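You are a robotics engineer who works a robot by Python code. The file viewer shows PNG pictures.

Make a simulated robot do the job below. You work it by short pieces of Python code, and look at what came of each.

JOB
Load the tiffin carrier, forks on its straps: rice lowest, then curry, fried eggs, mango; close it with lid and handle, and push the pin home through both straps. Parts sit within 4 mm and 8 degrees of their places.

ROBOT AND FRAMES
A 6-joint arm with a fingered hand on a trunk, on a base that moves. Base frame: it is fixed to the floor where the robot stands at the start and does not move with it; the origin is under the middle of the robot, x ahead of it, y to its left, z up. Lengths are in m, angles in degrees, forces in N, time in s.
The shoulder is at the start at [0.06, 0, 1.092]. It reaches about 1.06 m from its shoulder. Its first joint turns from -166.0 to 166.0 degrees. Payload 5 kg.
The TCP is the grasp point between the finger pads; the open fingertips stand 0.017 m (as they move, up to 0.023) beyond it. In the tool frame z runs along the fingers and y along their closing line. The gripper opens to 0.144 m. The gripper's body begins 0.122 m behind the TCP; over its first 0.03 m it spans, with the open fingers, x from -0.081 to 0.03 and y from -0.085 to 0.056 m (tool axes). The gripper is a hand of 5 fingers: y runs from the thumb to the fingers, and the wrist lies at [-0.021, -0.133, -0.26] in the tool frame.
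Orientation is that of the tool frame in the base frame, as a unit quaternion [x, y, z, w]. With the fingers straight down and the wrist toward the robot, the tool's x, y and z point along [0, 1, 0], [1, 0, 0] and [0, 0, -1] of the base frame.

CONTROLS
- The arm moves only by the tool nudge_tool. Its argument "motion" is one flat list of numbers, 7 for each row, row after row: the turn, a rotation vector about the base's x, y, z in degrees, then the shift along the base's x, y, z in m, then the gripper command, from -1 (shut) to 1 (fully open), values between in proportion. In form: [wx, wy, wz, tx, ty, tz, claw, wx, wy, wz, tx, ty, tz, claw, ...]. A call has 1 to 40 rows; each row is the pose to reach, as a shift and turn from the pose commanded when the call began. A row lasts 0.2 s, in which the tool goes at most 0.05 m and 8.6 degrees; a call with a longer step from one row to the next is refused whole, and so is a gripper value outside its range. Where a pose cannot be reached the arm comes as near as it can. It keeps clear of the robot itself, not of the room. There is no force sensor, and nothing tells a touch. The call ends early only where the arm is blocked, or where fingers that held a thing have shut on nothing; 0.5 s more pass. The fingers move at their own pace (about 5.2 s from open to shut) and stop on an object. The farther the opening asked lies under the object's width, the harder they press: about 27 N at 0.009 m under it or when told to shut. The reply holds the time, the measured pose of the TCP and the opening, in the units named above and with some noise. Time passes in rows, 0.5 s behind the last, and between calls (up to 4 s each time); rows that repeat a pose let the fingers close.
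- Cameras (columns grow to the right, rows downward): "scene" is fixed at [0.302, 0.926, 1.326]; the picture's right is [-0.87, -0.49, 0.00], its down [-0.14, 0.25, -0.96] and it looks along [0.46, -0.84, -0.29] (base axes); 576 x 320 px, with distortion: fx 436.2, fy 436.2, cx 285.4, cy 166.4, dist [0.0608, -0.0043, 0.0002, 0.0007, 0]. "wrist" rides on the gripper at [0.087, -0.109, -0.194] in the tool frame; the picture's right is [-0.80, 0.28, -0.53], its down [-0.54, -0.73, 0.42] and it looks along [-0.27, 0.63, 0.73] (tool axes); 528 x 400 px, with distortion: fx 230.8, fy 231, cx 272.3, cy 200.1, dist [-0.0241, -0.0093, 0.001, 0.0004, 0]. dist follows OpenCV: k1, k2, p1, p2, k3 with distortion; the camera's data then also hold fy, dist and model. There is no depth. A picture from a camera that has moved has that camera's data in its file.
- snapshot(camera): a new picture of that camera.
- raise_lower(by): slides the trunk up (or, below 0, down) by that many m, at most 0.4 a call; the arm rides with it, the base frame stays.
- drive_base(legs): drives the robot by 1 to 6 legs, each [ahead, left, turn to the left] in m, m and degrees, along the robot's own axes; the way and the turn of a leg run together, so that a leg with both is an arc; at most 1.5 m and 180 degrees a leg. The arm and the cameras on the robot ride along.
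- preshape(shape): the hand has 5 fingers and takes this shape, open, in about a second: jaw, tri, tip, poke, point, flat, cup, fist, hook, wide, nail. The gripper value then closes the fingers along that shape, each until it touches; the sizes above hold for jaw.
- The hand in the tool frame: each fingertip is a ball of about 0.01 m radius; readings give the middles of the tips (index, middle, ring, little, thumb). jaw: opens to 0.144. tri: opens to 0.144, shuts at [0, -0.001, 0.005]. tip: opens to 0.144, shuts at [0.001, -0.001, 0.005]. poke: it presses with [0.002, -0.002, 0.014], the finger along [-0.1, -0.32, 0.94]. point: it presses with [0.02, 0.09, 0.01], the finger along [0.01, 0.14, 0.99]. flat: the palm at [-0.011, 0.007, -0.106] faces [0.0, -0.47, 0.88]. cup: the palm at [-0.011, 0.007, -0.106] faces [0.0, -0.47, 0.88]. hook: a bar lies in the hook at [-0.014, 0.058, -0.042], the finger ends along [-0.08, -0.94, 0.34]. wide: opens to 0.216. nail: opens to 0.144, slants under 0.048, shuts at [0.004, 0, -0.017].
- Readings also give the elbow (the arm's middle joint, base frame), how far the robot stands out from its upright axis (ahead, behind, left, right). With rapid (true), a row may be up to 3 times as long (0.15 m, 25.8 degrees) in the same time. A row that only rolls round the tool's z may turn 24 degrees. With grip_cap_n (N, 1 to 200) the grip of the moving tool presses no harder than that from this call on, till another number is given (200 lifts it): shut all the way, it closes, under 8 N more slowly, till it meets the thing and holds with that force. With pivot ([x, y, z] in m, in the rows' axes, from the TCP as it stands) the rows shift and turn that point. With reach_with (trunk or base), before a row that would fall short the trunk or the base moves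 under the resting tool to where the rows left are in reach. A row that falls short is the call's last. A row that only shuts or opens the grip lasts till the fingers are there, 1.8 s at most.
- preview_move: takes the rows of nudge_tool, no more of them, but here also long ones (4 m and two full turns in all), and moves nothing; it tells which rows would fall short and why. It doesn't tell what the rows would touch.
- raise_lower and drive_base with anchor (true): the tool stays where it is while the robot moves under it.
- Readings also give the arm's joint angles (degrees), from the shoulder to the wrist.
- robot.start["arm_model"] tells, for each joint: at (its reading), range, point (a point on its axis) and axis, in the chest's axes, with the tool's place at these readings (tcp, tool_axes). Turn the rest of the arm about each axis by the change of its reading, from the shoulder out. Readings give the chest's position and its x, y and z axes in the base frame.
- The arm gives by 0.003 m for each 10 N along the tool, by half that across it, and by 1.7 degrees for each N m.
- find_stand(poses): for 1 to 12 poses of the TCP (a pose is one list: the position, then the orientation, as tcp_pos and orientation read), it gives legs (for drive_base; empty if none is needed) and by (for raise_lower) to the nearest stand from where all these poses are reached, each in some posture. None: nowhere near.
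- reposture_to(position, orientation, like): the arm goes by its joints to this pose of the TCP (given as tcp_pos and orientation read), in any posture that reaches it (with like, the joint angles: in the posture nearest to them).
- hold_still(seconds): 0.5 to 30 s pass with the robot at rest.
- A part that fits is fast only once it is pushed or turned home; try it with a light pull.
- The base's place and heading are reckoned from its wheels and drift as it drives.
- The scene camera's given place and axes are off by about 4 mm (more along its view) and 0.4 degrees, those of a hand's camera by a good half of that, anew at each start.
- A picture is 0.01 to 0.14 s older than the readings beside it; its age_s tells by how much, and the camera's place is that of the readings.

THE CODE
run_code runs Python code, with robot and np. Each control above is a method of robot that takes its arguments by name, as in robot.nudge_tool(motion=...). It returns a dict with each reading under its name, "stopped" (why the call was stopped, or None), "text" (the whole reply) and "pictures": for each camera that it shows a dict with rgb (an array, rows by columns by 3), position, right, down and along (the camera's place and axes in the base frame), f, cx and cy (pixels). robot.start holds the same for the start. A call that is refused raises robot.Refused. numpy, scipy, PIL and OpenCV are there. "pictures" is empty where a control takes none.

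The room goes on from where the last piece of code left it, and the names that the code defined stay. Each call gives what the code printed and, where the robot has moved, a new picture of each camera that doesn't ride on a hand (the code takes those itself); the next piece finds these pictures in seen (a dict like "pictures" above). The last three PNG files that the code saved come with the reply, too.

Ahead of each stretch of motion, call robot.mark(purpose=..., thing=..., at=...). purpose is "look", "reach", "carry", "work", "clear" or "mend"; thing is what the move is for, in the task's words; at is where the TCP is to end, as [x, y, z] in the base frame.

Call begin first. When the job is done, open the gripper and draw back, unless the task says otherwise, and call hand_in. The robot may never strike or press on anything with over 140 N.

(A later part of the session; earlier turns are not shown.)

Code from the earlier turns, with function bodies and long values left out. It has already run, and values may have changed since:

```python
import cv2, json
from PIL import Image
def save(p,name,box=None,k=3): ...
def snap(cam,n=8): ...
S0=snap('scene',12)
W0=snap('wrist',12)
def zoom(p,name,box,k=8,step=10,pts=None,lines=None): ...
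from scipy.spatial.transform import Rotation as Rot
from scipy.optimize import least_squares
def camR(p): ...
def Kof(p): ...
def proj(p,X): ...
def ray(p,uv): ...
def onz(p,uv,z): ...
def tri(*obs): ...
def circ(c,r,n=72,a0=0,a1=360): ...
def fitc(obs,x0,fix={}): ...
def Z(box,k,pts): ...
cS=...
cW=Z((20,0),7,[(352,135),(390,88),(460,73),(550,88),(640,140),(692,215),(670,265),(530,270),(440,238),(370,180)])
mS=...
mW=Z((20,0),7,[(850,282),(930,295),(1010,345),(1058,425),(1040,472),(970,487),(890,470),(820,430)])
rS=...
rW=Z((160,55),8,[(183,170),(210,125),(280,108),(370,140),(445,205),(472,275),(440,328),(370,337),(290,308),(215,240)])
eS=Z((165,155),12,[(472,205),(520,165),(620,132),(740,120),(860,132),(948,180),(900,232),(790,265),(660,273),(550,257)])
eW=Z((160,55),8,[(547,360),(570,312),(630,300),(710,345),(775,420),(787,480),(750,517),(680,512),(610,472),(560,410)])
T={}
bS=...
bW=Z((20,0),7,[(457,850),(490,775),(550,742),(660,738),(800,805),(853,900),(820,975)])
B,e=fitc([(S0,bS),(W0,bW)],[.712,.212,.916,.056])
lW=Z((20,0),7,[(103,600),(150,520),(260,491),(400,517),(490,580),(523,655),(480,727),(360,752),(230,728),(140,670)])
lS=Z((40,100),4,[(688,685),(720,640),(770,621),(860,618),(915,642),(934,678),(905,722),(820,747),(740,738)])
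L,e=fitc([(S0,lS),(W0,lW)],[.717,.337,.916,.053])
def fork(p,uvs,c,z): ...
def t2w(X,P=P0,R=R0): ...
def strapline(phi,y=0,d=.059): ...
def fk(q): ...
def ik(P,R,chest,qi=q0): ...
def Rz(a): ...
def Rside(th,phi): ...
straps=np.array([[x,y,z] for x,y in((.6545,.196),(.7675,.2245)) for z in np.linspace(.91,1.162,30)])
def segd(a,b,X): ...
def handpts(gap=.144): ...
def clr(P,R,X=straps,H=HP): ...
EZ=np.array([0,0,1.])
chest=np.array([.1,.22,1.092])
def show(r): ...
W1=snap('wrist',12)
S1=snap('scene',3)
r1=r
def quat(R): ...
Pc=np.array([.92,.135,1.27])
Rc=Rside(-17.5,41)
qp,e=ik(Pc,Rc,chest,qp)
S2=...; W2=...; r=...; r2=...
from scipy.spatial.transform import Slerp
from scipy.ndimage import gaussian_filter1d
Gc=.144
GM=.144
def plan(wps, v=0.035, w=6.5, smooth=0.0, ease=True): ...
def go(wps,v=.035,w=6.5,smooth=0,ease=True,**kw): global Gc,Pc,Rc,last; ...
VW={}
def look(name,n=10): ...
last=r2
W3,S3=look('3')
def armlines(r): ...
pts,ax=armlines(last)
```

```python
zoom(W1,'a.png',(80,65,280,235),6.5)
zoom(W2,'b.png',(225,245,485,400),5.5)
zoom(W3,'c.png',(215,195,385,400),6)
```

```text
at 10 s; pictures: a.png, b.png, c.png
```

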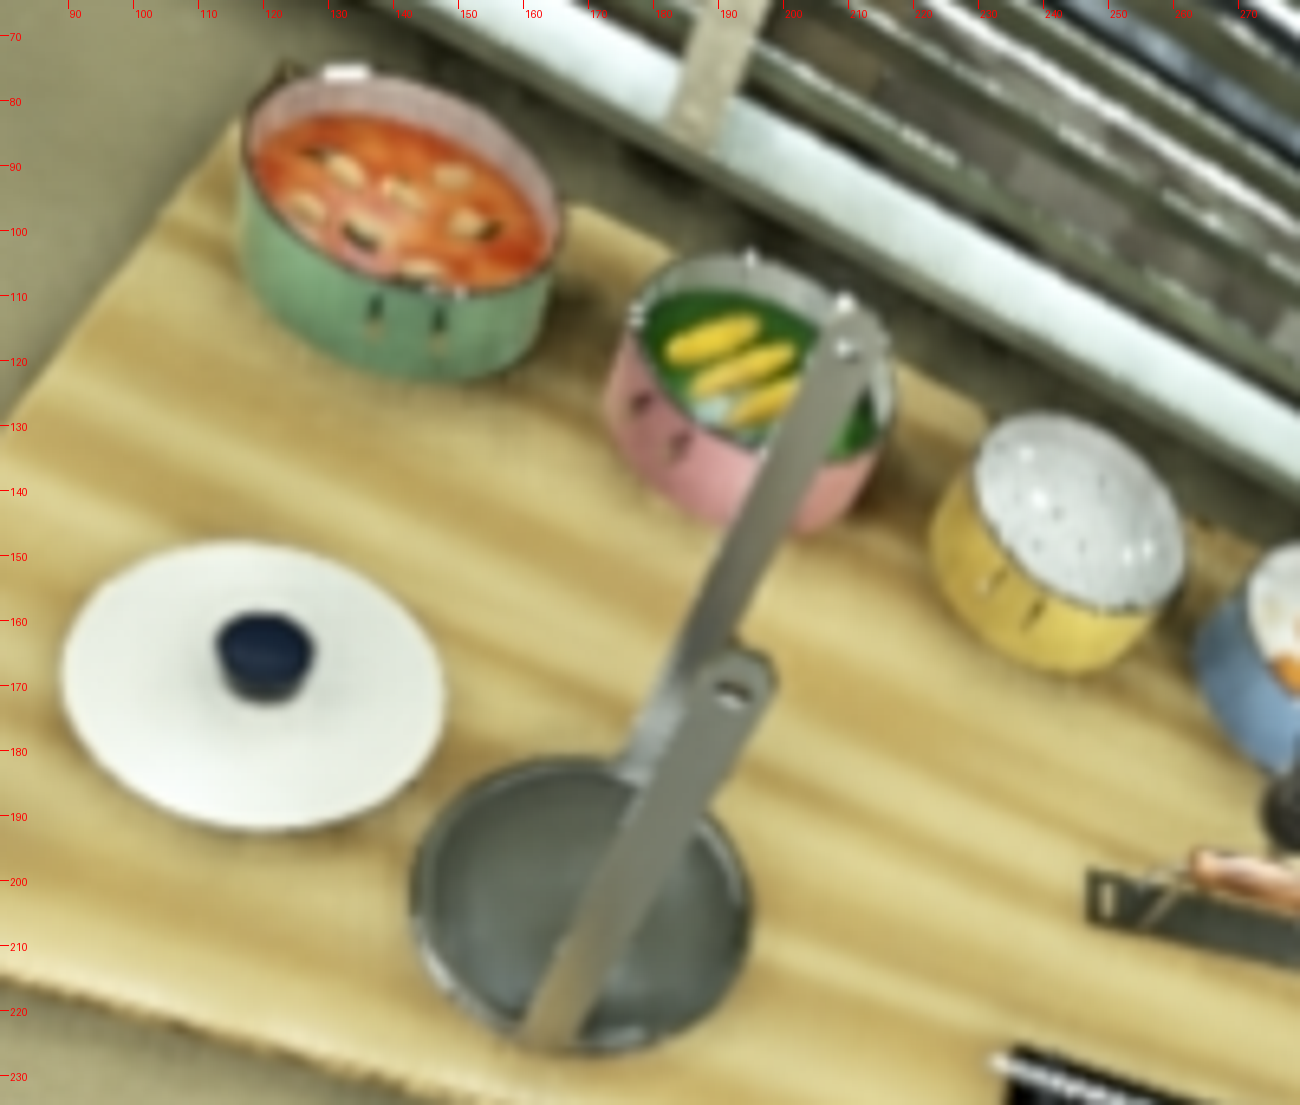

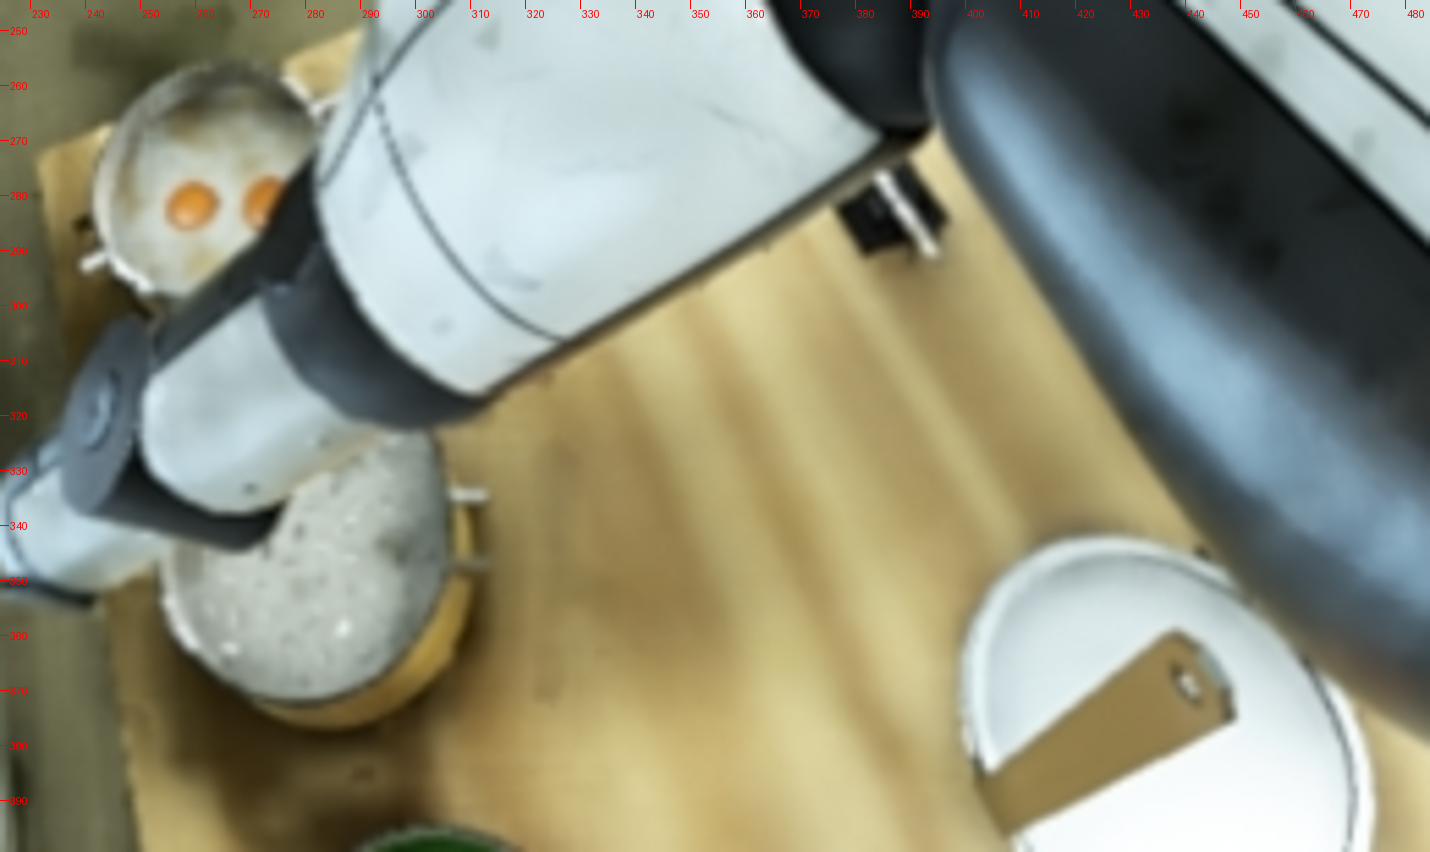

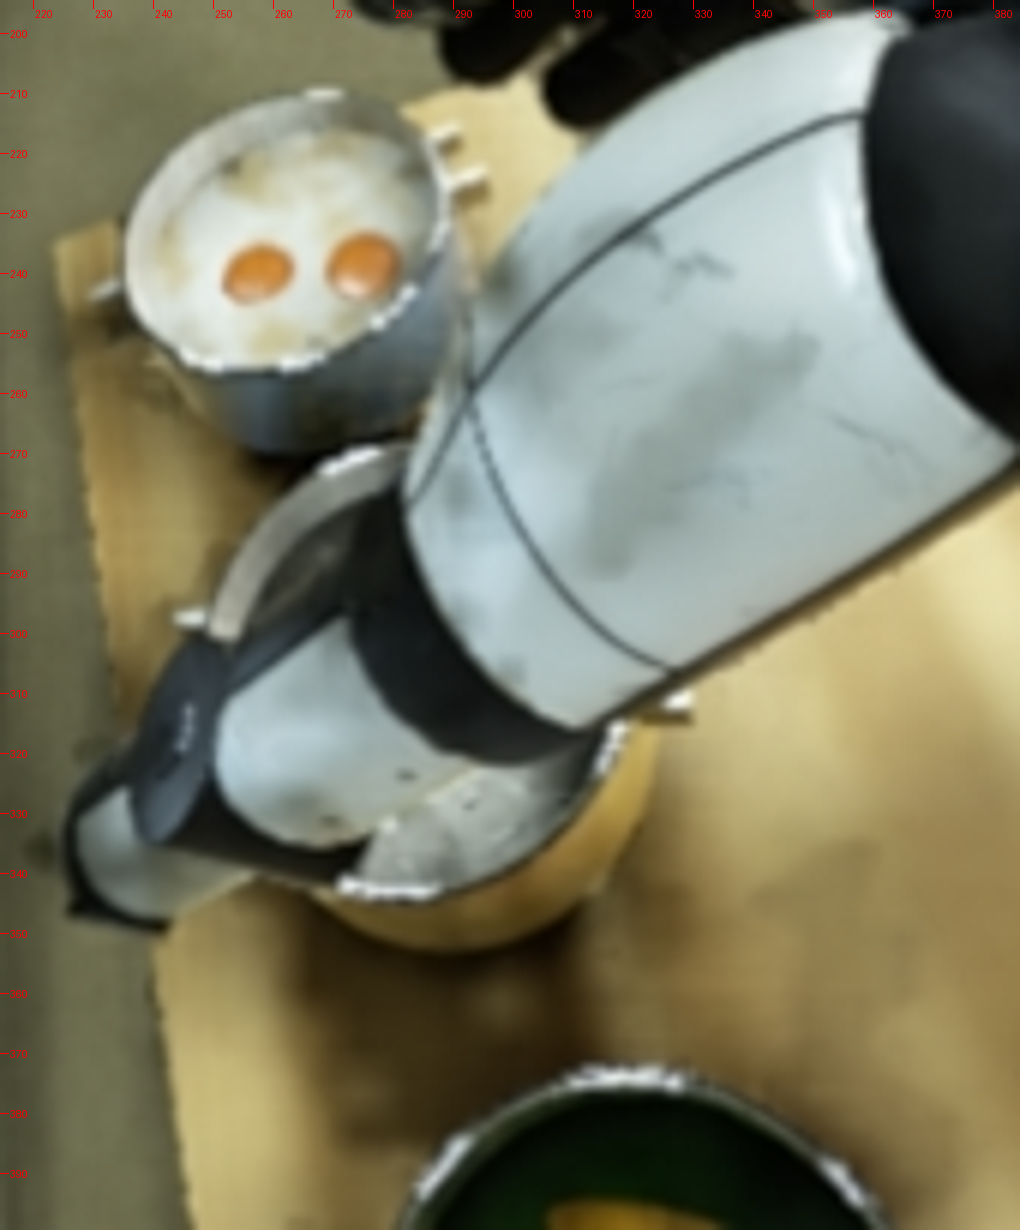

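```python
CAM={'S':S0,'0':W0,'1':W1,'2':W2,'3':W3}
PAR={}  # name -> [value, prior mean, sigma]
def par(n,v,s): v=np.atleast_1d(np.array(v,float)); PAR[n]=[v.copy(),v.copy(),np.ones(len(v))*np.array(s,float)]
d2r=np.pi/180
par('wc',np.zeros(6),[.0022,.0022,.003]+[.25*d2r]*3); par('cS',np.zeros(6),[.006]*3+[.5*d2r]*3)
par('c0',np.zeros(6),[.006,.006,.0007,.08*d2r,.08*d2r,.5*d2r])
def addcam(n,p): CAM[n]=p; par('c'+n,np.zeros(6),[.0006]*3+[.08*d2r]*3)
for n in '123': addcam(n,CAM[n])
def corr(p,wc=None,c=np.zeros(6)):
    q={k:p[k] for k in p}; M=camR(p); pos=p['position'].copy()
    if wc is not None: pos=pos+M.T@wc[:3]; M=Rot.from_rotvec(wc[3:]).as_matrix().T@M
    pos=pos+c[:3]; M=M@Rot.from_rotvec(c[3:]).as_matrix().T
    q['position']=pos; q['right'],q['down'],q['along']=M; return q
def val(): return {k:v[0] for k,v in PAR.items()}
def cam(n,x=None):
    x=x or val(); return corr(CAM[n],None if n=='S' else x['wc'],x['c'+n])
cw=lambda p:corr(p,PAR['wc'][0]); cs=lambda p:corr(p,None,PAR['cS'][0])
def curve_res(p,C3,pts):
    C=proj(p,C3); Tn=np.diff(C,axis=0); Tn/=np.linalg.norm(Tn,axis=1)[:,None]+1e-12; M=(C[1:]+C[:-1])/2; pts=np.array(pts)
    i=np.argmin(((M[None]-pts[:,None])**2).sum(2),1); d=pts-M[i]; return d[:,0]*Tn[i,1]-d[:,1]*Tn[i,0]
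OBS=[]  # (cam, kind, fn(x), data, sigma)
for n in T: par(n,T[n][:2],.1)
par('tin',[.963,.0555],.1); par('base',B,.1); par('lid',L,.1)
rim=lambda n:(lambda x:circ([*x[n],x['tin'][0]],x['tin'][1],181))
cc=lambda n:(lambda x:circ(x[n][:3],x[n][3],181))
for n,a,b in[('curry',cS,cW),('mango',mS,mW),('rice',rS,rW),('egg',eS,eW)]: OBS+= [('S','c',rim(n),a,.5),('0','c',rim(n),b,.5)]
OBS+=[('S','c',cc('base'),bS,.5),('0','c',cc('base'),bW,.5),('S','c',cc('lid'),lS,.7),('0','c',cc('lid'),lW,.5)]
z1=lambda p:Z((80,65),6.5,p); z2=lambda p:Z((225,245),5.5,p); z3=lambda p:Z((215,195),6,p)
OBS+=[('1','c',rim('curry'),z1([(243,145),(275,88),(390,75),(480,112),(545,175),(560,235),(520,285),(400,286),(320,252),(265,198)]),.5),
('1','c',rim('mango'),z1([(635,325),(660,275),(720,254),(800,272),(893,395),(860,458),(740,445),(670,395)]),.5),
('1','c',rim('rice'),z1([(972,470),(1000,424),(1055,412),(1130,450),(1180,520),(1178,585),(1120,611),(1040,585),(990,530)]),.5),
('1','c',cc('lid'),z1([(60,680),(110,585),(230,540),(360,575),(440,670),(410,775),(270,831),(130,790)]),.5),
('1','c',cc('base'),z1([(409,890),(450,800),(560,755),(715,820),(753,915),(710,1005)]),.5),
('2','c',rim('egg'),z2([(93,200),(120,125),(170,80),(230,62),(290,80),(115,272),(165,298)]),.5),
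('2','c',rim('rice'),z2([(160,580),(190,650),(240,692),(305,703),(380,670),(432,600),(450,520),(438,445)]),.5),
('2','c',rim('mango'),z2([(365,843),(430,826),(510,846)]),.5),
('2','c',cc('base'),z2([(961,680),(985,595),(1040,547),(1110,534),(1190,553),(1355,720),(1376,810)]),.5),
('3','c',rim('egg'),z3([(124,260),(160,175),(240,110),(320,90),(400,108),(448,185),(425,270),(350,345),(250,373),(160,340)]),.5),
('3','c',rim('rice'),z3([(210,610),(245,535),(300,478),(395,442),(300,888),(450,895),(530,858),(590,790)]),.5),
('3','c',rim('mango'),z3([(402,1222),(500,1112),(560,1080),(720,1082),(790,1125),(880,1220)]),.5)]
def pt(n,obs,s=.5):
    if n not in PAR: par(n,tri(*[(cam(c),np.array(u)) for c,u in obs])[0],1)
    for c,u in obs: OBS.append((c,'p',lambda x,n=n:x[n],np.array(u,float),s))
pt('yolk',[('0',Z((160,55),8,[(650,418)])[0]),('2',z2([(191,206)])[0]),('3',z3([(257,274)])[0])])
pt('farhole',[('0',Z((20,0),7,[(813,121)])[0]),('1',z1([(848,350)])[0]),('2',z2([(1188,683)])[0])],.6)
pt('nearhole',[('0',Z((20,0),7,[(592,340)])[0]),('1',z1([(733,693)])[0]),('S',(310,133))],.6)
pt('fartop',[('S',(251.3,122.5)),('0',(136.3,8.8)),('2',z2([(1215,668)])[0])],.7)
pt('neartop',[('S',(310,127)),('0',(103,39.3)),('1',z1([(752,651)])[0])],.7)
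pt('pintip',[('S',(306,209)),('0',(176,153)),('1',z1([(995,1058)])[0]),('2',z2([(933,255)])[0])],.7)
pt('knob',[('S',(242.8,257)),('0',(64.3,81.5)),('1',z1([(265,648)])[0])],.6)
pt('bcorner',[('2',z2([(37,150)])[0]),('3',z3([(53,241)])[0])],.6)
# feature matches
sift=cv2.SIFT_create(contrastThreshold=.02); FE={}
def feats(n):
    if n not in FE:
        g=cv2.resize(cv2.cvtColor(CAM[n]['rgb'],cv2.COLOR_RGB2GRAY),None,fx=2,fy=2,interpolation=cv2.INTER_CUBIC); k,d=sift.detectAndCompute(g,None)
        FE[n]=((np.array([a.pt for a in k])-.25+.5)/2-.5,d)
    return FE[n]
def nrm(p,uv):
    n=cv2.undistortPoints(np.array(uv,float).reshape(-1,1,2),Kof(p),np.array(p['dist'],float))[:,0]; n=np.c_[n,np.ones(len(n))]; return n/np.linalg.norm(n,axis=1)[:,None]
def epi(pa,pb,na,nb):
    a=na@camR(pa); b=nb@camR(pb); t=pb['position']-pa['position']; t/=np.linalg.norm(t)
    return np.cross(a,b)@t/np.sqrt((np.cross(t,a)**2).sum(1)+(np.cross(t,b)**2).sum(1))*231
EP=[]
def match(a,b,thr=3):
    ka,da=feats(a); kb,db=feats(b); m=[x for x,y in cv2.BFMatcher().knnMatch(da,db,k=2) if x.distance<.7*y.distance]
    if not m: return
    A=ka[[x.queryIdx for x in m]]; Bq=kb[[x.trainIdx for x in m]]; na=nrm(CAM[a],A); nb=nrm(CAM[b],Bq)
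    e=epi(cam(a),cam(b),na,nb); ok=(abs(e)<thr)&(np.linalg.norm(A-Bq,axis=1)>4); print(a,b,len(m),ok.sum())
    if ok.sum()>5: EP.append((a,b,na[ok],nb[ok]))
for a,b in[('S','2'),('S','3'),('2','3'),('0','1')]: match(a,b)
def solve(verbose=True):
    names=list(PAR); sz=np.cumsum([0]+[len(PAR[n][0]) for n in names])
    x0=np.concatenate([PAR[n][0] for n in names]); m=np.concatenate([PAR[n][1] for n in names]); s=np.concatenate([PAR[n][2] for n in names])
    un=lambda y:{n:y[sz[i]:sz[i+1]] for i,n in enumerate(names)}
    def res(y,parts=False):
        x=un(y); C={n:cam(n,x) for n in CAM}; o=[]
        for c,k,f,d,sg in OBS: o.append((curve_res(C[c],f(x),d) if k=='c' else (proj(C[c],f(x))-d).ravel())/sg)
        for a,b,na,nb in EP: o.append(epi(C[a],C[b],na,nb)/.5)
        if parts: return o
        e=np.concatenate(o); e=np.sign(e)*np.sqrt(2*(np.sqrt(1+e*e)-1)+0)
        return np.r_[e,(y-m)/s]
    r=least_squares(lambda d:res(x0+d*1e-3),np.zeros(len(x0)),diff_step=None,max_nfev=25,method='lm' if 0 else 'trf',jac=lambda d:np.array([(res(x0+(d+1e-3*ei)*1e-3)-r0)/1e-3 for r0 in [res(x0+d*1e-3)] for ei in np.eye(len(x0))]).T)
    y=x0+r.x*1e-3; sd=un(np.sqrt(np.diag(np.linalg.inv(r.jac.T@r.jac))))
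    for n,v in un(y).items():
        PAR[n][0]=v.copy()
        if verbose: print(n,v,'+-',sd[n].round(1))
    print('rms',[round(float(np.sqrt(np.mean(o**2))),1) for o in res(y,True)])
solve()
```

```text
S 2 71 16
S 3 66 22
2 3 139 66
0 1 221 32
wc [ 0.0013  0.      0.0011 -0.006   0.0003  0.0011] +- [1.2 1.4 2.5 1.5 1.8 2.6]
cS [-0.002   0.0028  0.0024  0.0064  0.0057  0.0052] +- [3.  4.  2.8 1.4 2.3 2.7]
c0 [-0.0009  0.0022  0.0002 -0.0005 -0.0005  0.0051] +- [1.4 1.7 0.6 1.1 1.1 2.1]
c1 [ 0.     -0.      0.      0.0002  0.0004 -0.0005] +- [0.6 0.6 0.5 1.1 1.1 1.3]
c2 [ 0.0001  0.0004 -0.0002  0.0011 -0.      0.0004] +- [0.5 0.5 0.5 1.1 1.1 1. ]
c3 [-0.0001 -0.0004  0.     -0.0008 -0.0003 -0.    ] +- [0.5 0.5 0.6 1.1 1.2 1. ]
curry [0.9098 0.4235] +- [2.  1.9]
mango [0.9452 0.2836] +- [1.8 1.5]
rice [0.9839 0.1387] +- [1.7 1.3]
egg [ 1.0199 -0.0011] +- [1.8 1.6]
tin [0.9546 0.0556] +- [3.2 0.3]
base [0.7134 0.2131 0.9086 0.0581] +- [1.4 1.4 3.3 0.4]
lid [0.72   0.3429 0.9082 0.0568] +- [1.6 1.7 3.4 0.4]
yolk [1.0344 0.0044 0.9362] +- [2.1 1.9 3.7]
farhole [0.7698 0.2277 1.1434] +- [1.3 1.4 2.8]
nearhole [0.6565 0.1974 1.1426] +- [1.4 1.4 2.8]
fartop [0.769 0.228 1.158] +- [1.4 1.5 2.8]
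neartop [0.657  0.1993 1.1559] +- [1.5 1.6 2.9]
pintip [0.7326 0.058  0.9213] +- [1.5 1.7 3.7]
knob [0.7186 0.3416 0.9311] +- [1.8 1.8 3.4]
bcorner [ 1.1372 -0.0619  0.8898] +- [ 6.1  8.  11.4]
rms [0.3, 0.8, 0.6, 0.9, 0.5, 0.8, 0.5, 0.7, 0.8, 0.9, 0.7, 0.7, 0.5, 1.1, 0.6, 0.7, 0.7, 0.9, 1.1, 0.2, 0.7, 1.0, 1.8, 1.2, 0.5, 0.7, 0.3, 0.6, 0.6, 0.5, 0.2, 0.2, 0.3, 0.6, 0.6, 0.3, 0.7, 0.6, 1.5, 0.7, 1.5, 0.8, 0.4, 0.3, 0.7, 0.3, 0.0, 0.0, 2.2, 0.9, 1.8, 1.0]
at 10 s; pictures: none, as the robot has not moved
```

```python
def ball(p,X,r=.01):
    d=X-p['position']; d/=np.linalg.norm(d); a=np.cross(d,EZ); a/=np.linalg.norm(a); b=np.cross(d,a); t=np.linspace(0,2*np.pi,40)
    return proj(p,X+r*(np.outer(np.cos(t),a)+np.outer(np.sin(t),b)))
def tipsW(r): return np.array(r['fingertips'])@Rot.from_quat(r['orientation']).as_matrix().T+r['tcp_pos']
def mosaic(names,out,cols=2):
    ims=[Image.open(n) for n in names]; w=max(i.width for i in ims); h=max(i.height for i in ims)
    M=Image.new('RGB',(w*cols,h*((len(ims)+cols-1)//cols)))
    for k,i in enumerate(ims): M.paste(i,(k%cols*w,k//cols*h))
    M.save(out)
import os; os.makedirs('/tmp/z',exist_ok=True)
ns=[]
for k,(s,r) in enumerate([(S0,robot.start),(S1,r1),(S2,r2),(S3,VW['3']['r'])]):
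    p=cs(s); tp=tipsW(r)
    for j in(4,1):
        u=proj(p,tp[j]).round().astype(int); n='/tmp/z/%d%d.bmp'%(k,j); zoom(p,n,(u[0]-17,u[1]-20,u[0]+17,u[1]+14),10,lines=[ball(p,t) for t in tp]); ns.append(n)
mosaic(ns,'a.png',4)
ns=[]
for k,(s,r) in enumerate([(W0,robot.start),(W3,VW['3']['r'])]):
    p=cw(s); tp=tipsW(r)
    for j in(4,1):
        u=proj(p,tp[j]).round().astype(int); n='/tmp/z/%d%d.bmp'%(k,j); zoom(p,n,(u[0]-35,u[1]-30,u[0]+35,u[1]+25),9,lines=[ball(p,t) for t in tp]); ns.append(n)
mosaic(ns,'b.png',2)
```

```text
at 10 s; pictures: a.png, b.png
```

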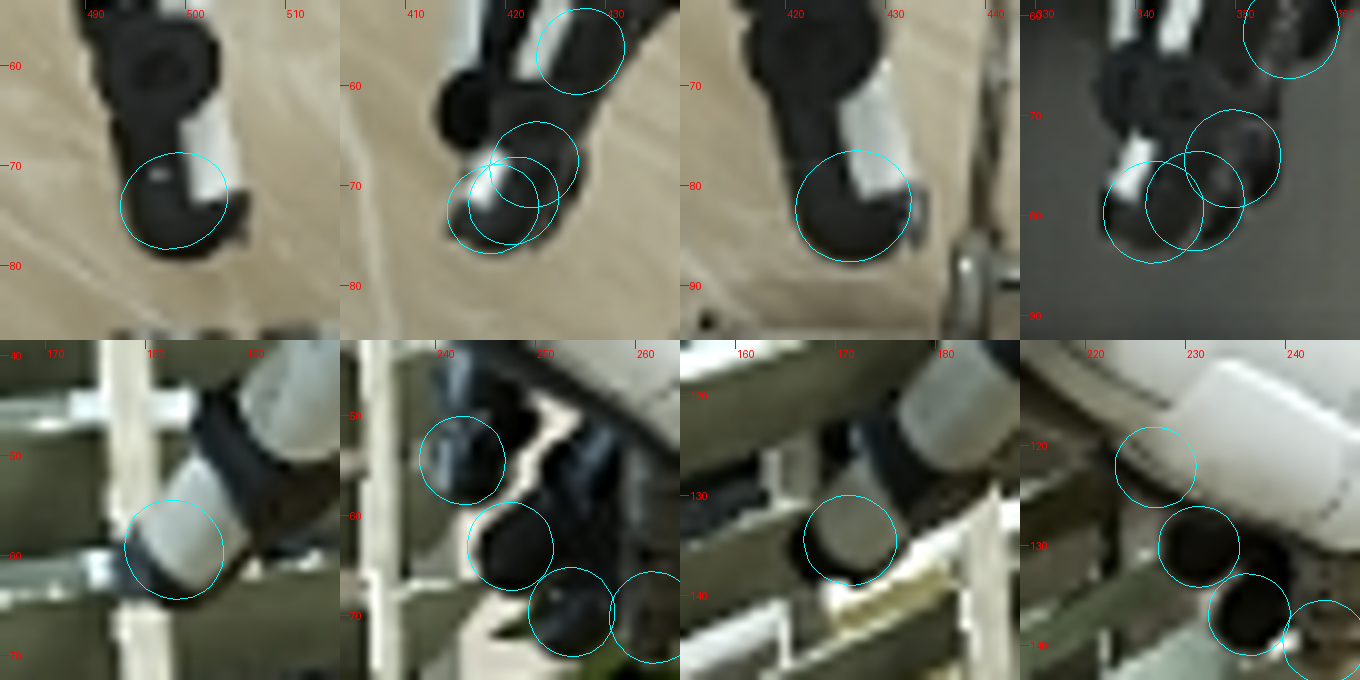

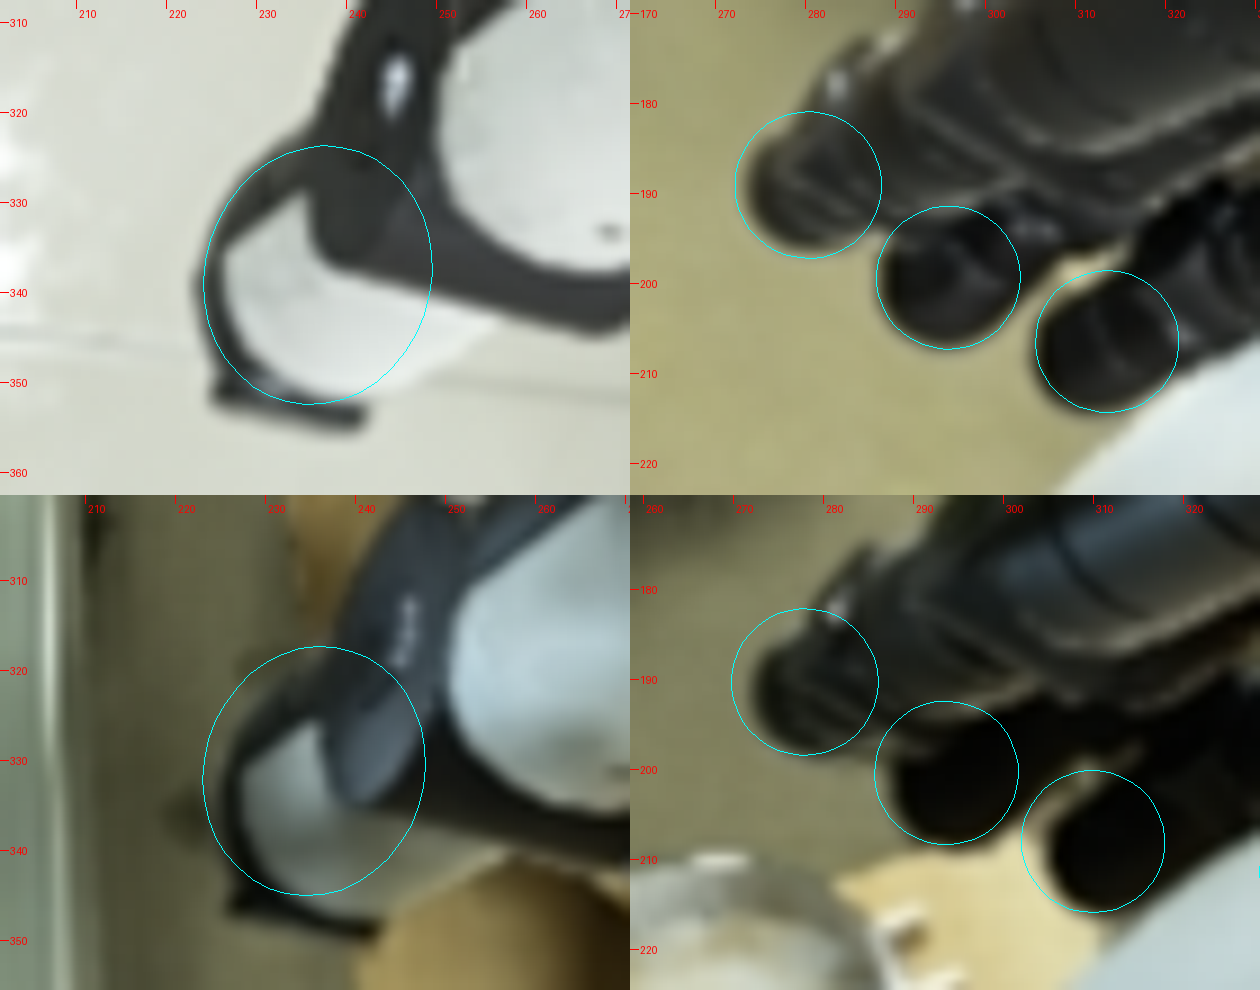

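```python
for w,r in[(W0,robot.start),(W1,r1),(W2,r2),(W3,VW['3']['r'])]:
    R=Rot.from_quat(r['orientation']).as_matrix(); print((w['position']-r['tcp_pos'])@R,(camR(w)@R).ravel())
    p,_,_,_=fk(np.array(r['joint angles'])); print('   fk-tcp',(p@np.array(r['chest axes'])+r['chest position']-r['tcp_pos'])*1000)
# fingertip observations (offsets read from the overlays, in px)
for s,r,offs,pre in[(S0,robot.start,{4:(.5,.8),0:(0,.1)},1),(S1,r1,{4:(.2,-.3),0:(0,-.2)},0),(S2,r2,{4:(-.5,.5),2:(.4,0)},0),(S3,VW['3']['r'],{4:(-.5,.3),2:(.2,.2)},0)]:
    for j,o in offs.items():
        X=tipsW(r)[j]; uv=proj(cs(s),X)+o
        if pre: OBS.append(('S','p',lambda x,X=X:Rot.from_rotvec(x['c0'][3:]).apply(X-W0['position'])+W0['position']+x['c0'][:3],uv,.8))
        else: OBS.append(('S','p',lambda x,X=X:X,uv,.8))
for n in '123': PAR['c'+n][2][:3]=.001
for j,o in{0:(1,.2),2:(1.2,.5),4:(1.5,1.5)}.items():
    X=tipsW(VW['3']['r'])[j]; OBS.append(('3','p',lambda x,X=X:X,proj(cw(W3),X)+o,1.5))
for j,o in{0:(.3,-.2),2:(-.3,.2),4:(-.5,.7)}.items():
    X=tipsW(r2)[j]; OBS.append(('2','p',lambda x,X=X:X,proj(cw(W0),tipsW(robot.start)[j])+o,1.5))
solve()
x=val(); zr,rt=x['tin']
def tinmodel(c,al,Rm=np.eye(3),h=.055,rt=.0556):
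    # c: rim centre
    o=[circ([0,0,0],rt),circ([0,0,-h],rt)]
    for s in(1,-1):
        for y in(.0108,-.0108): o.append(np.array([[s*.054,y,-.008],[s*.066,y,-.008],[s*.066,y,-.02],[s*.054,y,-.02]]))
    return [a@Rz(al).T@Rm.T+c for a in o]
AL={'rice':-5.2,'egg':20.5,'curry':35,'mango':-14.2}
p=cam('S'); zoom(p,'a.png',(85,160,255,290),8,lines=[proj(p,l) for n in AL for l in tinmodel(np.r_[x[n],zr],AL[n])])
p=cam('2'); zoom(p,'b.png',(225,245,345,400),7,lines=[proj(p,l) for n in AL for l in tinmodel(np.r_[x[n],zr],AL[n])])
p=cam('3'); zoom(p,'c.png',(215,195,385,400),6,lines=[proj(p,l) for n in ('rice','egg') for l in tinmodel(np.r_[x[n],zr],AL[n])])
```

```text
[ 0.0875 -0.1091 -0.1918] [-0.7968  0.2839 -0.5334 -0.5419 -0.7263  0.4229 -0.2674  0.626   0.7325]
   fk-tcp [-0.6325  0.205   0.7088]
[ 0.0876 -0.1082 -0.194 ] [-0.7963  0.2841 -0.534  -0.5424 -0.7262  0.4224 -0.2678  0.626   0.7324]
   fk-tcp [-0.6324  0.3374  0.2608]
[ 0.0864 -0.1089 -0.1944] [-0.7953  0.2819 -0.5367 -0.5426 -0.7258  0.4229 -0.2703  0.6275  0.7302]
   fk-tcp [-0.5116  0.8408 -0.7955]
[ 0.0853 -0.1097 -0.194 ] [-0.7967  0.2842 -0.5333 -0.542  -0.7264  0.4226 -0.2673  0.6258  0.7328]
   fk-tcp [-0.415  -0.3595  0.3603]
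wc [ 0.0003 -0.0003  0.0015 -0.0057  0.0017  0.0019] +- [0.9 0.8 1.2 1.4 1.5 2.1]
cS [-0.0005  0.0032  0.0025  0.0066  0.0052  0.0039] +- [2.  2.3 1.4 1.3 1.7 2.2]
c0 [-0.0011  0.002   0.0001 -0.0005 -0.0007  0.0043] +- [1.2 1.7 0.6 1.1 1.1 2. ]
c1 [ 0.0003 -0.0005  0.0001  0.      0.0002 -0.001 ] +- [0.8 0.9 0.8 1.1 1.1 1.2]
c2 [ 0.0007  0.0005 -0.0002  0.0008  0.0002  0.0006] +- [0.8 0.7 0.8 1.1 1.2 1. ]
c3 [ 0.0002 -0.0007 -0.     -0.0006 -0.0006  0.0003] +- [0.7 0.7 0.8 1.1 1.2 1. ]
curry [0.9112 0.4229] +- [1.2 1. ]
mango [0.9464 0.283 ] +- [0.9 0.8]
rice [0.985 0.138] +- [0.8 0.8]
egg [ 1.0208 -0.002 ] +- [0.9 1. ]
tin [0.9546 0.0556] +- [1.1 0.2]
base [0.7145 0.2128 0.9085 0.0582] +- [0.9 0.9 1.1 0.3]
lid [0.7212 0.3425 0.9081 0.0568] +- [1.1 1.  1.2 0.3]
yolk [1.0353 0.0037 0.9363] +- [1.4 1.5 2.2]
farhole [0.771  0.2274 1.1431] +- [0.9 0.9 1.3]
nearhole [0.6571 0.1972 1.1425] +- [1.1 1.1 1.2]
fartop [0.7702 0.2276 1.1578] +- [0.9 0.9 1.2]
neartop [0.6577 0.1991 1.1558] +- [1.2 1.3 1.3]
pintip [0.7335 0.0576 0.9213] +- [1.2 1.4 2. ]
knob [0.7198 0.3411 0.931 ] +- [1.3 1.2 1.5]
bcorner [ 1.1381 -0.063   0.8896] +- [ 5.9  7.9 11.1]
rms [0.3, 0.8, 0.6, 0.9, 0.5, 0.8, 0.5, 0.8, 0.7, 0.9, 0.7, 0.7, 0.5, 1.0, 0.6, 0.7, 0.8, 0.9, 1.1, 0.1, 0.7, 1.0, 1.8, 1.2, 0.5, 0.7, 0.3, 0.5, 0.5, 0.4, 0.3, 0.1, 0.4, 0.5, 0.4, 0.2, 0.6, 0.6, 1.5, 0.7, 1.6, 0.8, 0.5, 0.3, 0.7, 0.4, 0.0, 0.0, 0.8, 0.1, 0.3, 0.3, 0.6, 0.3, 0.5, 0.1, 0.3, 0.2, 0.2, 1.0, 0.8, 0.8, 2.2, 0.9, 1.8, 1.0]
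at 10 s; pictures: a.png, b.png, c.png
```

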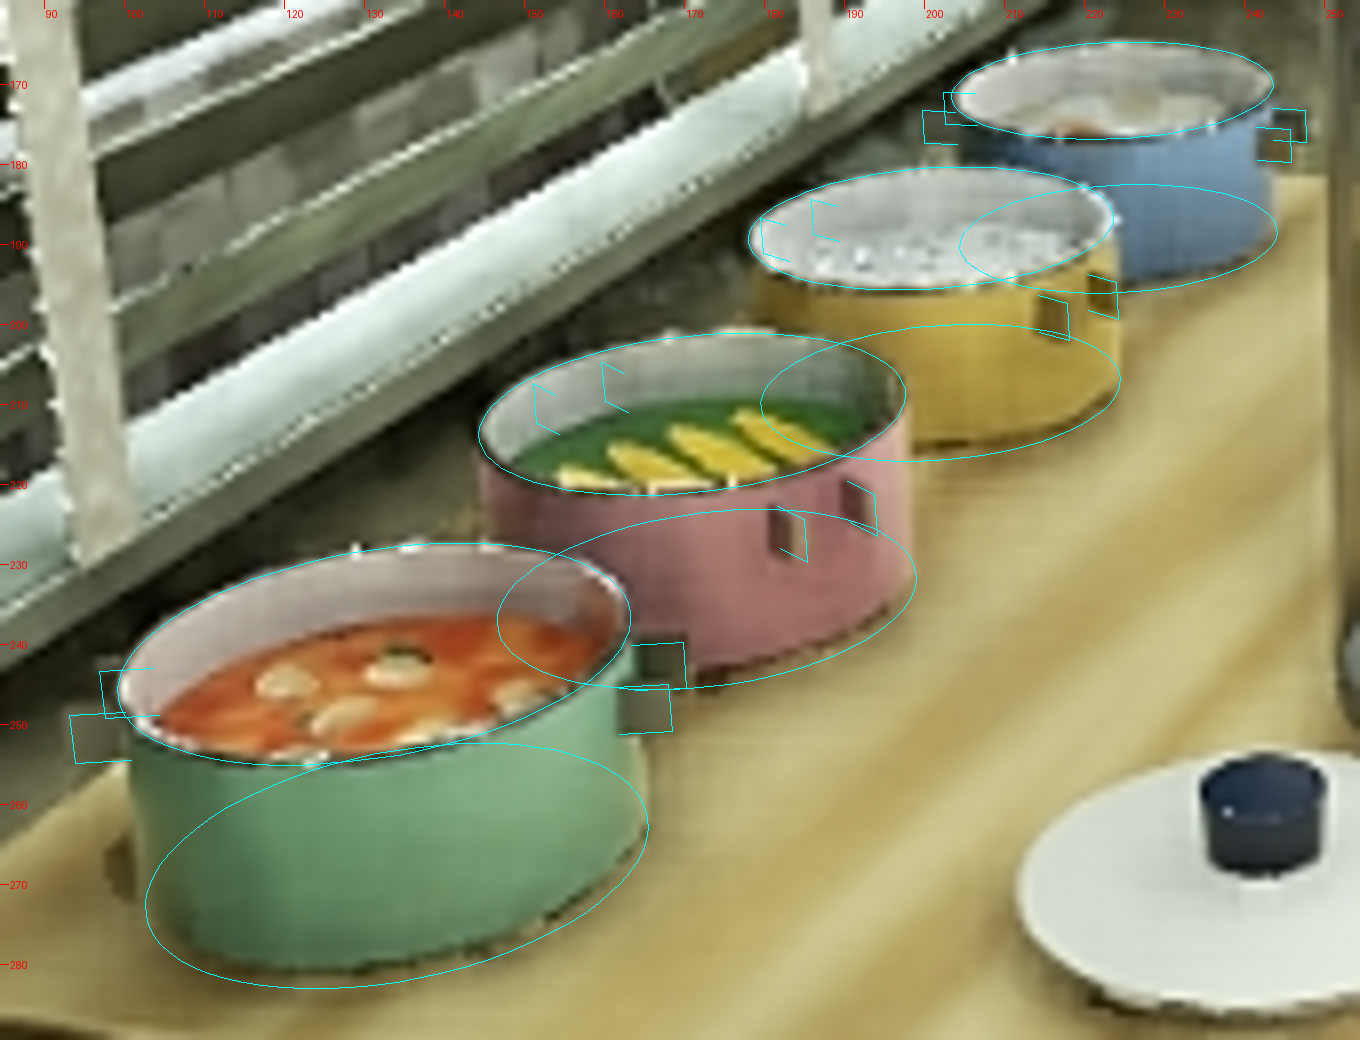

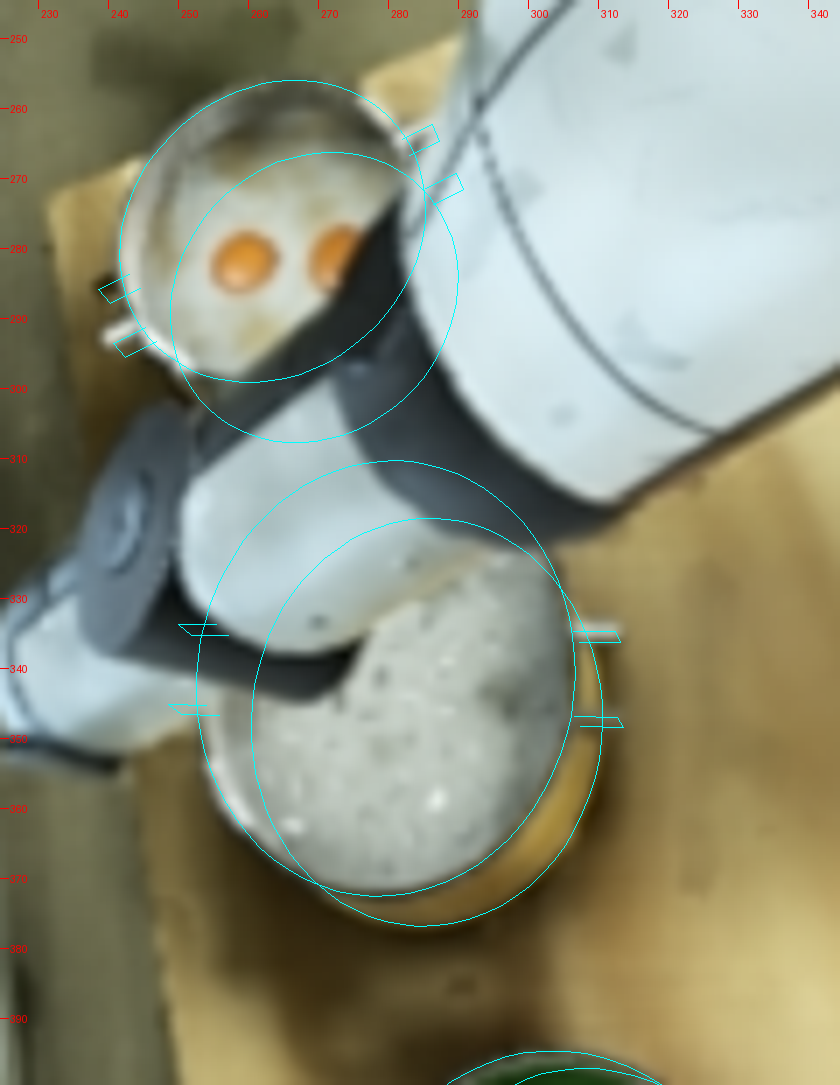

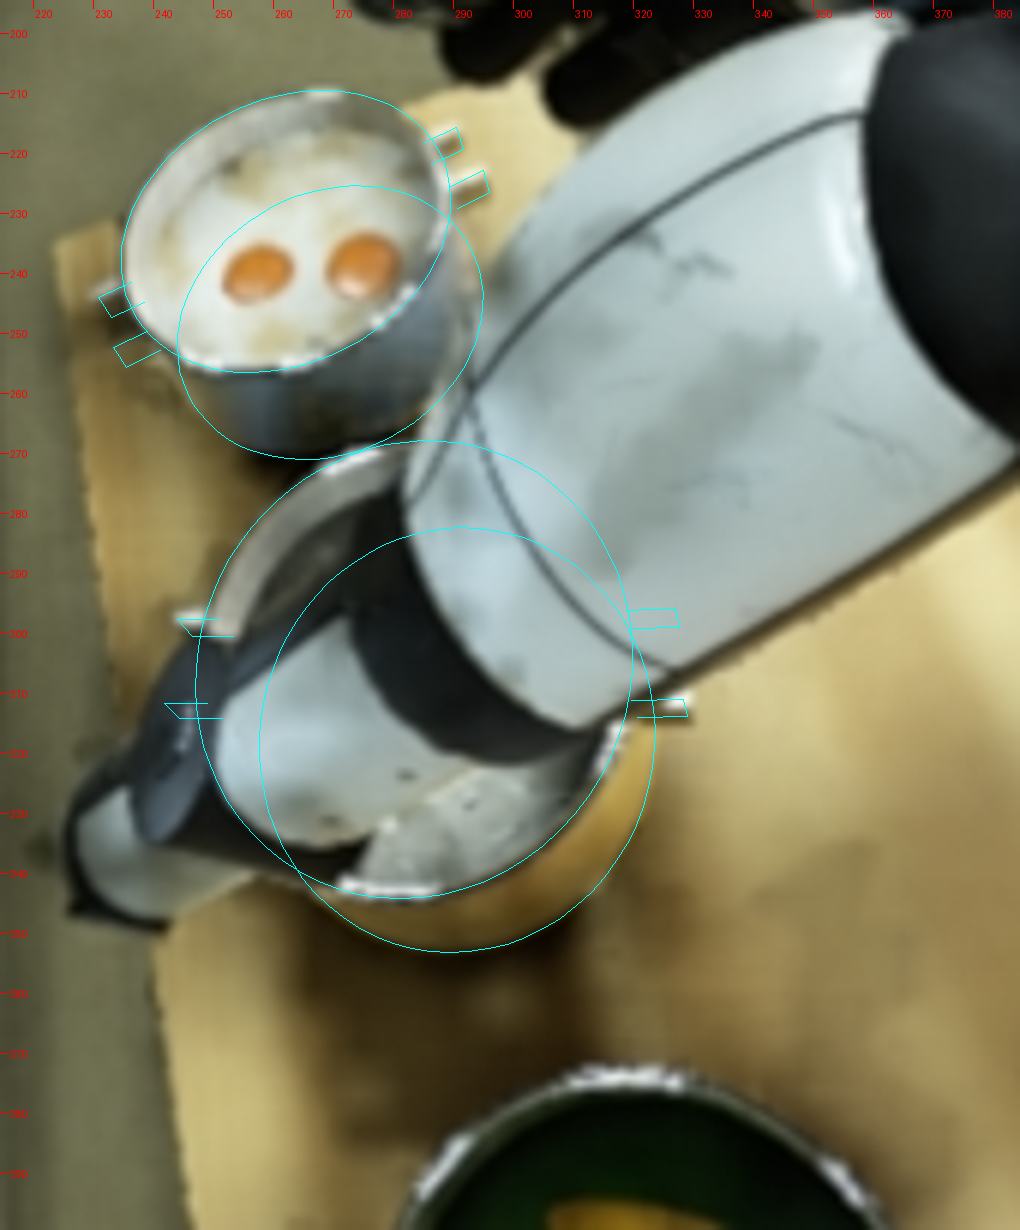

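```python
AL={'rice':-5.5,'egg':20.,'curry':35,'mango':-15}
CT=np.array([.0868,-.109,-.1938]); CM=np.array([[-.7966,.2838,-.5338],[-.5422,-.7262,.4227],[-.2678,.6261,.7323]])
def look(name,n=10):
    w=snap('wrist',n); s=snap('scene',3); r=last
    Rm=Rot.from_quat(r['orientation']).as_matrix(); pf,rf,_,_=fk(np.array(r['joint angles'])); C=np.array(r['chest axes'])
    Re=Rot.from_matrix([Rm,camR(w).T@CM,camR(w).T@CM,C.T@rf]).mean().as_matrix()
    est=np.array([r['tcp_pos'],w['position']-Re@CT,pf@C+r['chest position']+[.0005,0,0]]); Pm=est.mean(0)
    Pe=Pm if np.linalg.norm(Pm-Pc)>.0025 else .65*Pm+.35*Pc
    print('meas-cmd mm',((est-Pc)*1000).round(1).tolist(),'rot',Rot.from_matrix(Re@Rc.T).as_rotvec(degrees=True).round(2))
    w['position']=Pe+Re@CT; w['right'],w['down'],w['along']=CM@Re.T
    VW[name]=dict(W=w,S=s,P=Pe,R=Re,tips=np.array(r['fingertips']),Pc=Pc.copy(),Rc=Rc.copy(),r=r); return cw(w),cs(s)
def tinmodel(c,al,Rm=np.eye(3),h=.050,rt=.0556):
    o=[circ([0,0,0],rt),circ([0,0,-h],.055)]
    for s in(1,-1):
        for y in(.0108,-.0108): o.append(np.array([[s*.054,y,-.007],[s*.066,y,-.007],[s*.066,y,-.019],[s*.054,y,-.019]]))
    return [a@Rz(al).T@Rm.T+c for a in o]
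def hd(a): return np.array([np.cos(np.radians(a)),np.sin(np.radians(a)),0])
th=-17.5; Rg=Rside(th,41); Pg=np.r_[x['rice'],.948]-.003*hd(th)
robot.mark(purpose='reach',thing='rice tin',at=Pg.tolist())
go([(Pg+[-.002,0,.06],Rg,.13),(Pg,Rg,.13)],v=.022,smooth=.01)
w,s=look('4'); tp=VW['4']['tips']@VW['4']['R'].T+VW['4']['P']; print(tp, VW['4']['tips'])
M=tinmodel(np.r_[x['rice'],zr],AL['rice'])+tinmodel(np.r_[x['egg'],zr],AL['egg'])
zoom(w,'a.png',(170,90,420,370),4.5,lines=[proj(w,l) for l in M]+[ball(w,t) for t in tp])
zoom(s,'b.png',(120,100,340,270),6,lines=[ball(s,t) for t in tp])
```

```text
rows 10 t 12.4 tcp [0.9827, 0.1385, 0.9475] err mm [ 0.5 -0.4 -0.5] rot [-0.12 -0.01 -0.  ] gap 0.1291 q [-9.7, 50.7, 0.0, 71.0, 130.0, -70.6, 13.1] chest [0.1031, 0.2194, 1.0907]
meas-cmd mm [[0.5, -0.4, -0.5], [-0.4, 2.0, -1.0], [1.1, 0.6, -0.3]] rot [-0.16 -0.07  0.01]
[[0.9698 0.0646 0.9503]
 [0.9523 0.0691 0.9323]
 [0.9346 0.0736 0.9185]
 [0.9064 0.0863 0.9169]
 [1.0083 0.2114 0.9454]] [[ 0.0087  0.0751  0.0062]
 [-0.0167  0.076   0.0044]
 [-0.039   0.077  -0.0004]
 [-0.0604  0.0734 -0.0226]
 [ 0.0004 -0.0765  0.0036]]
at 12 s; pictures: scene, a.png, b.png
```

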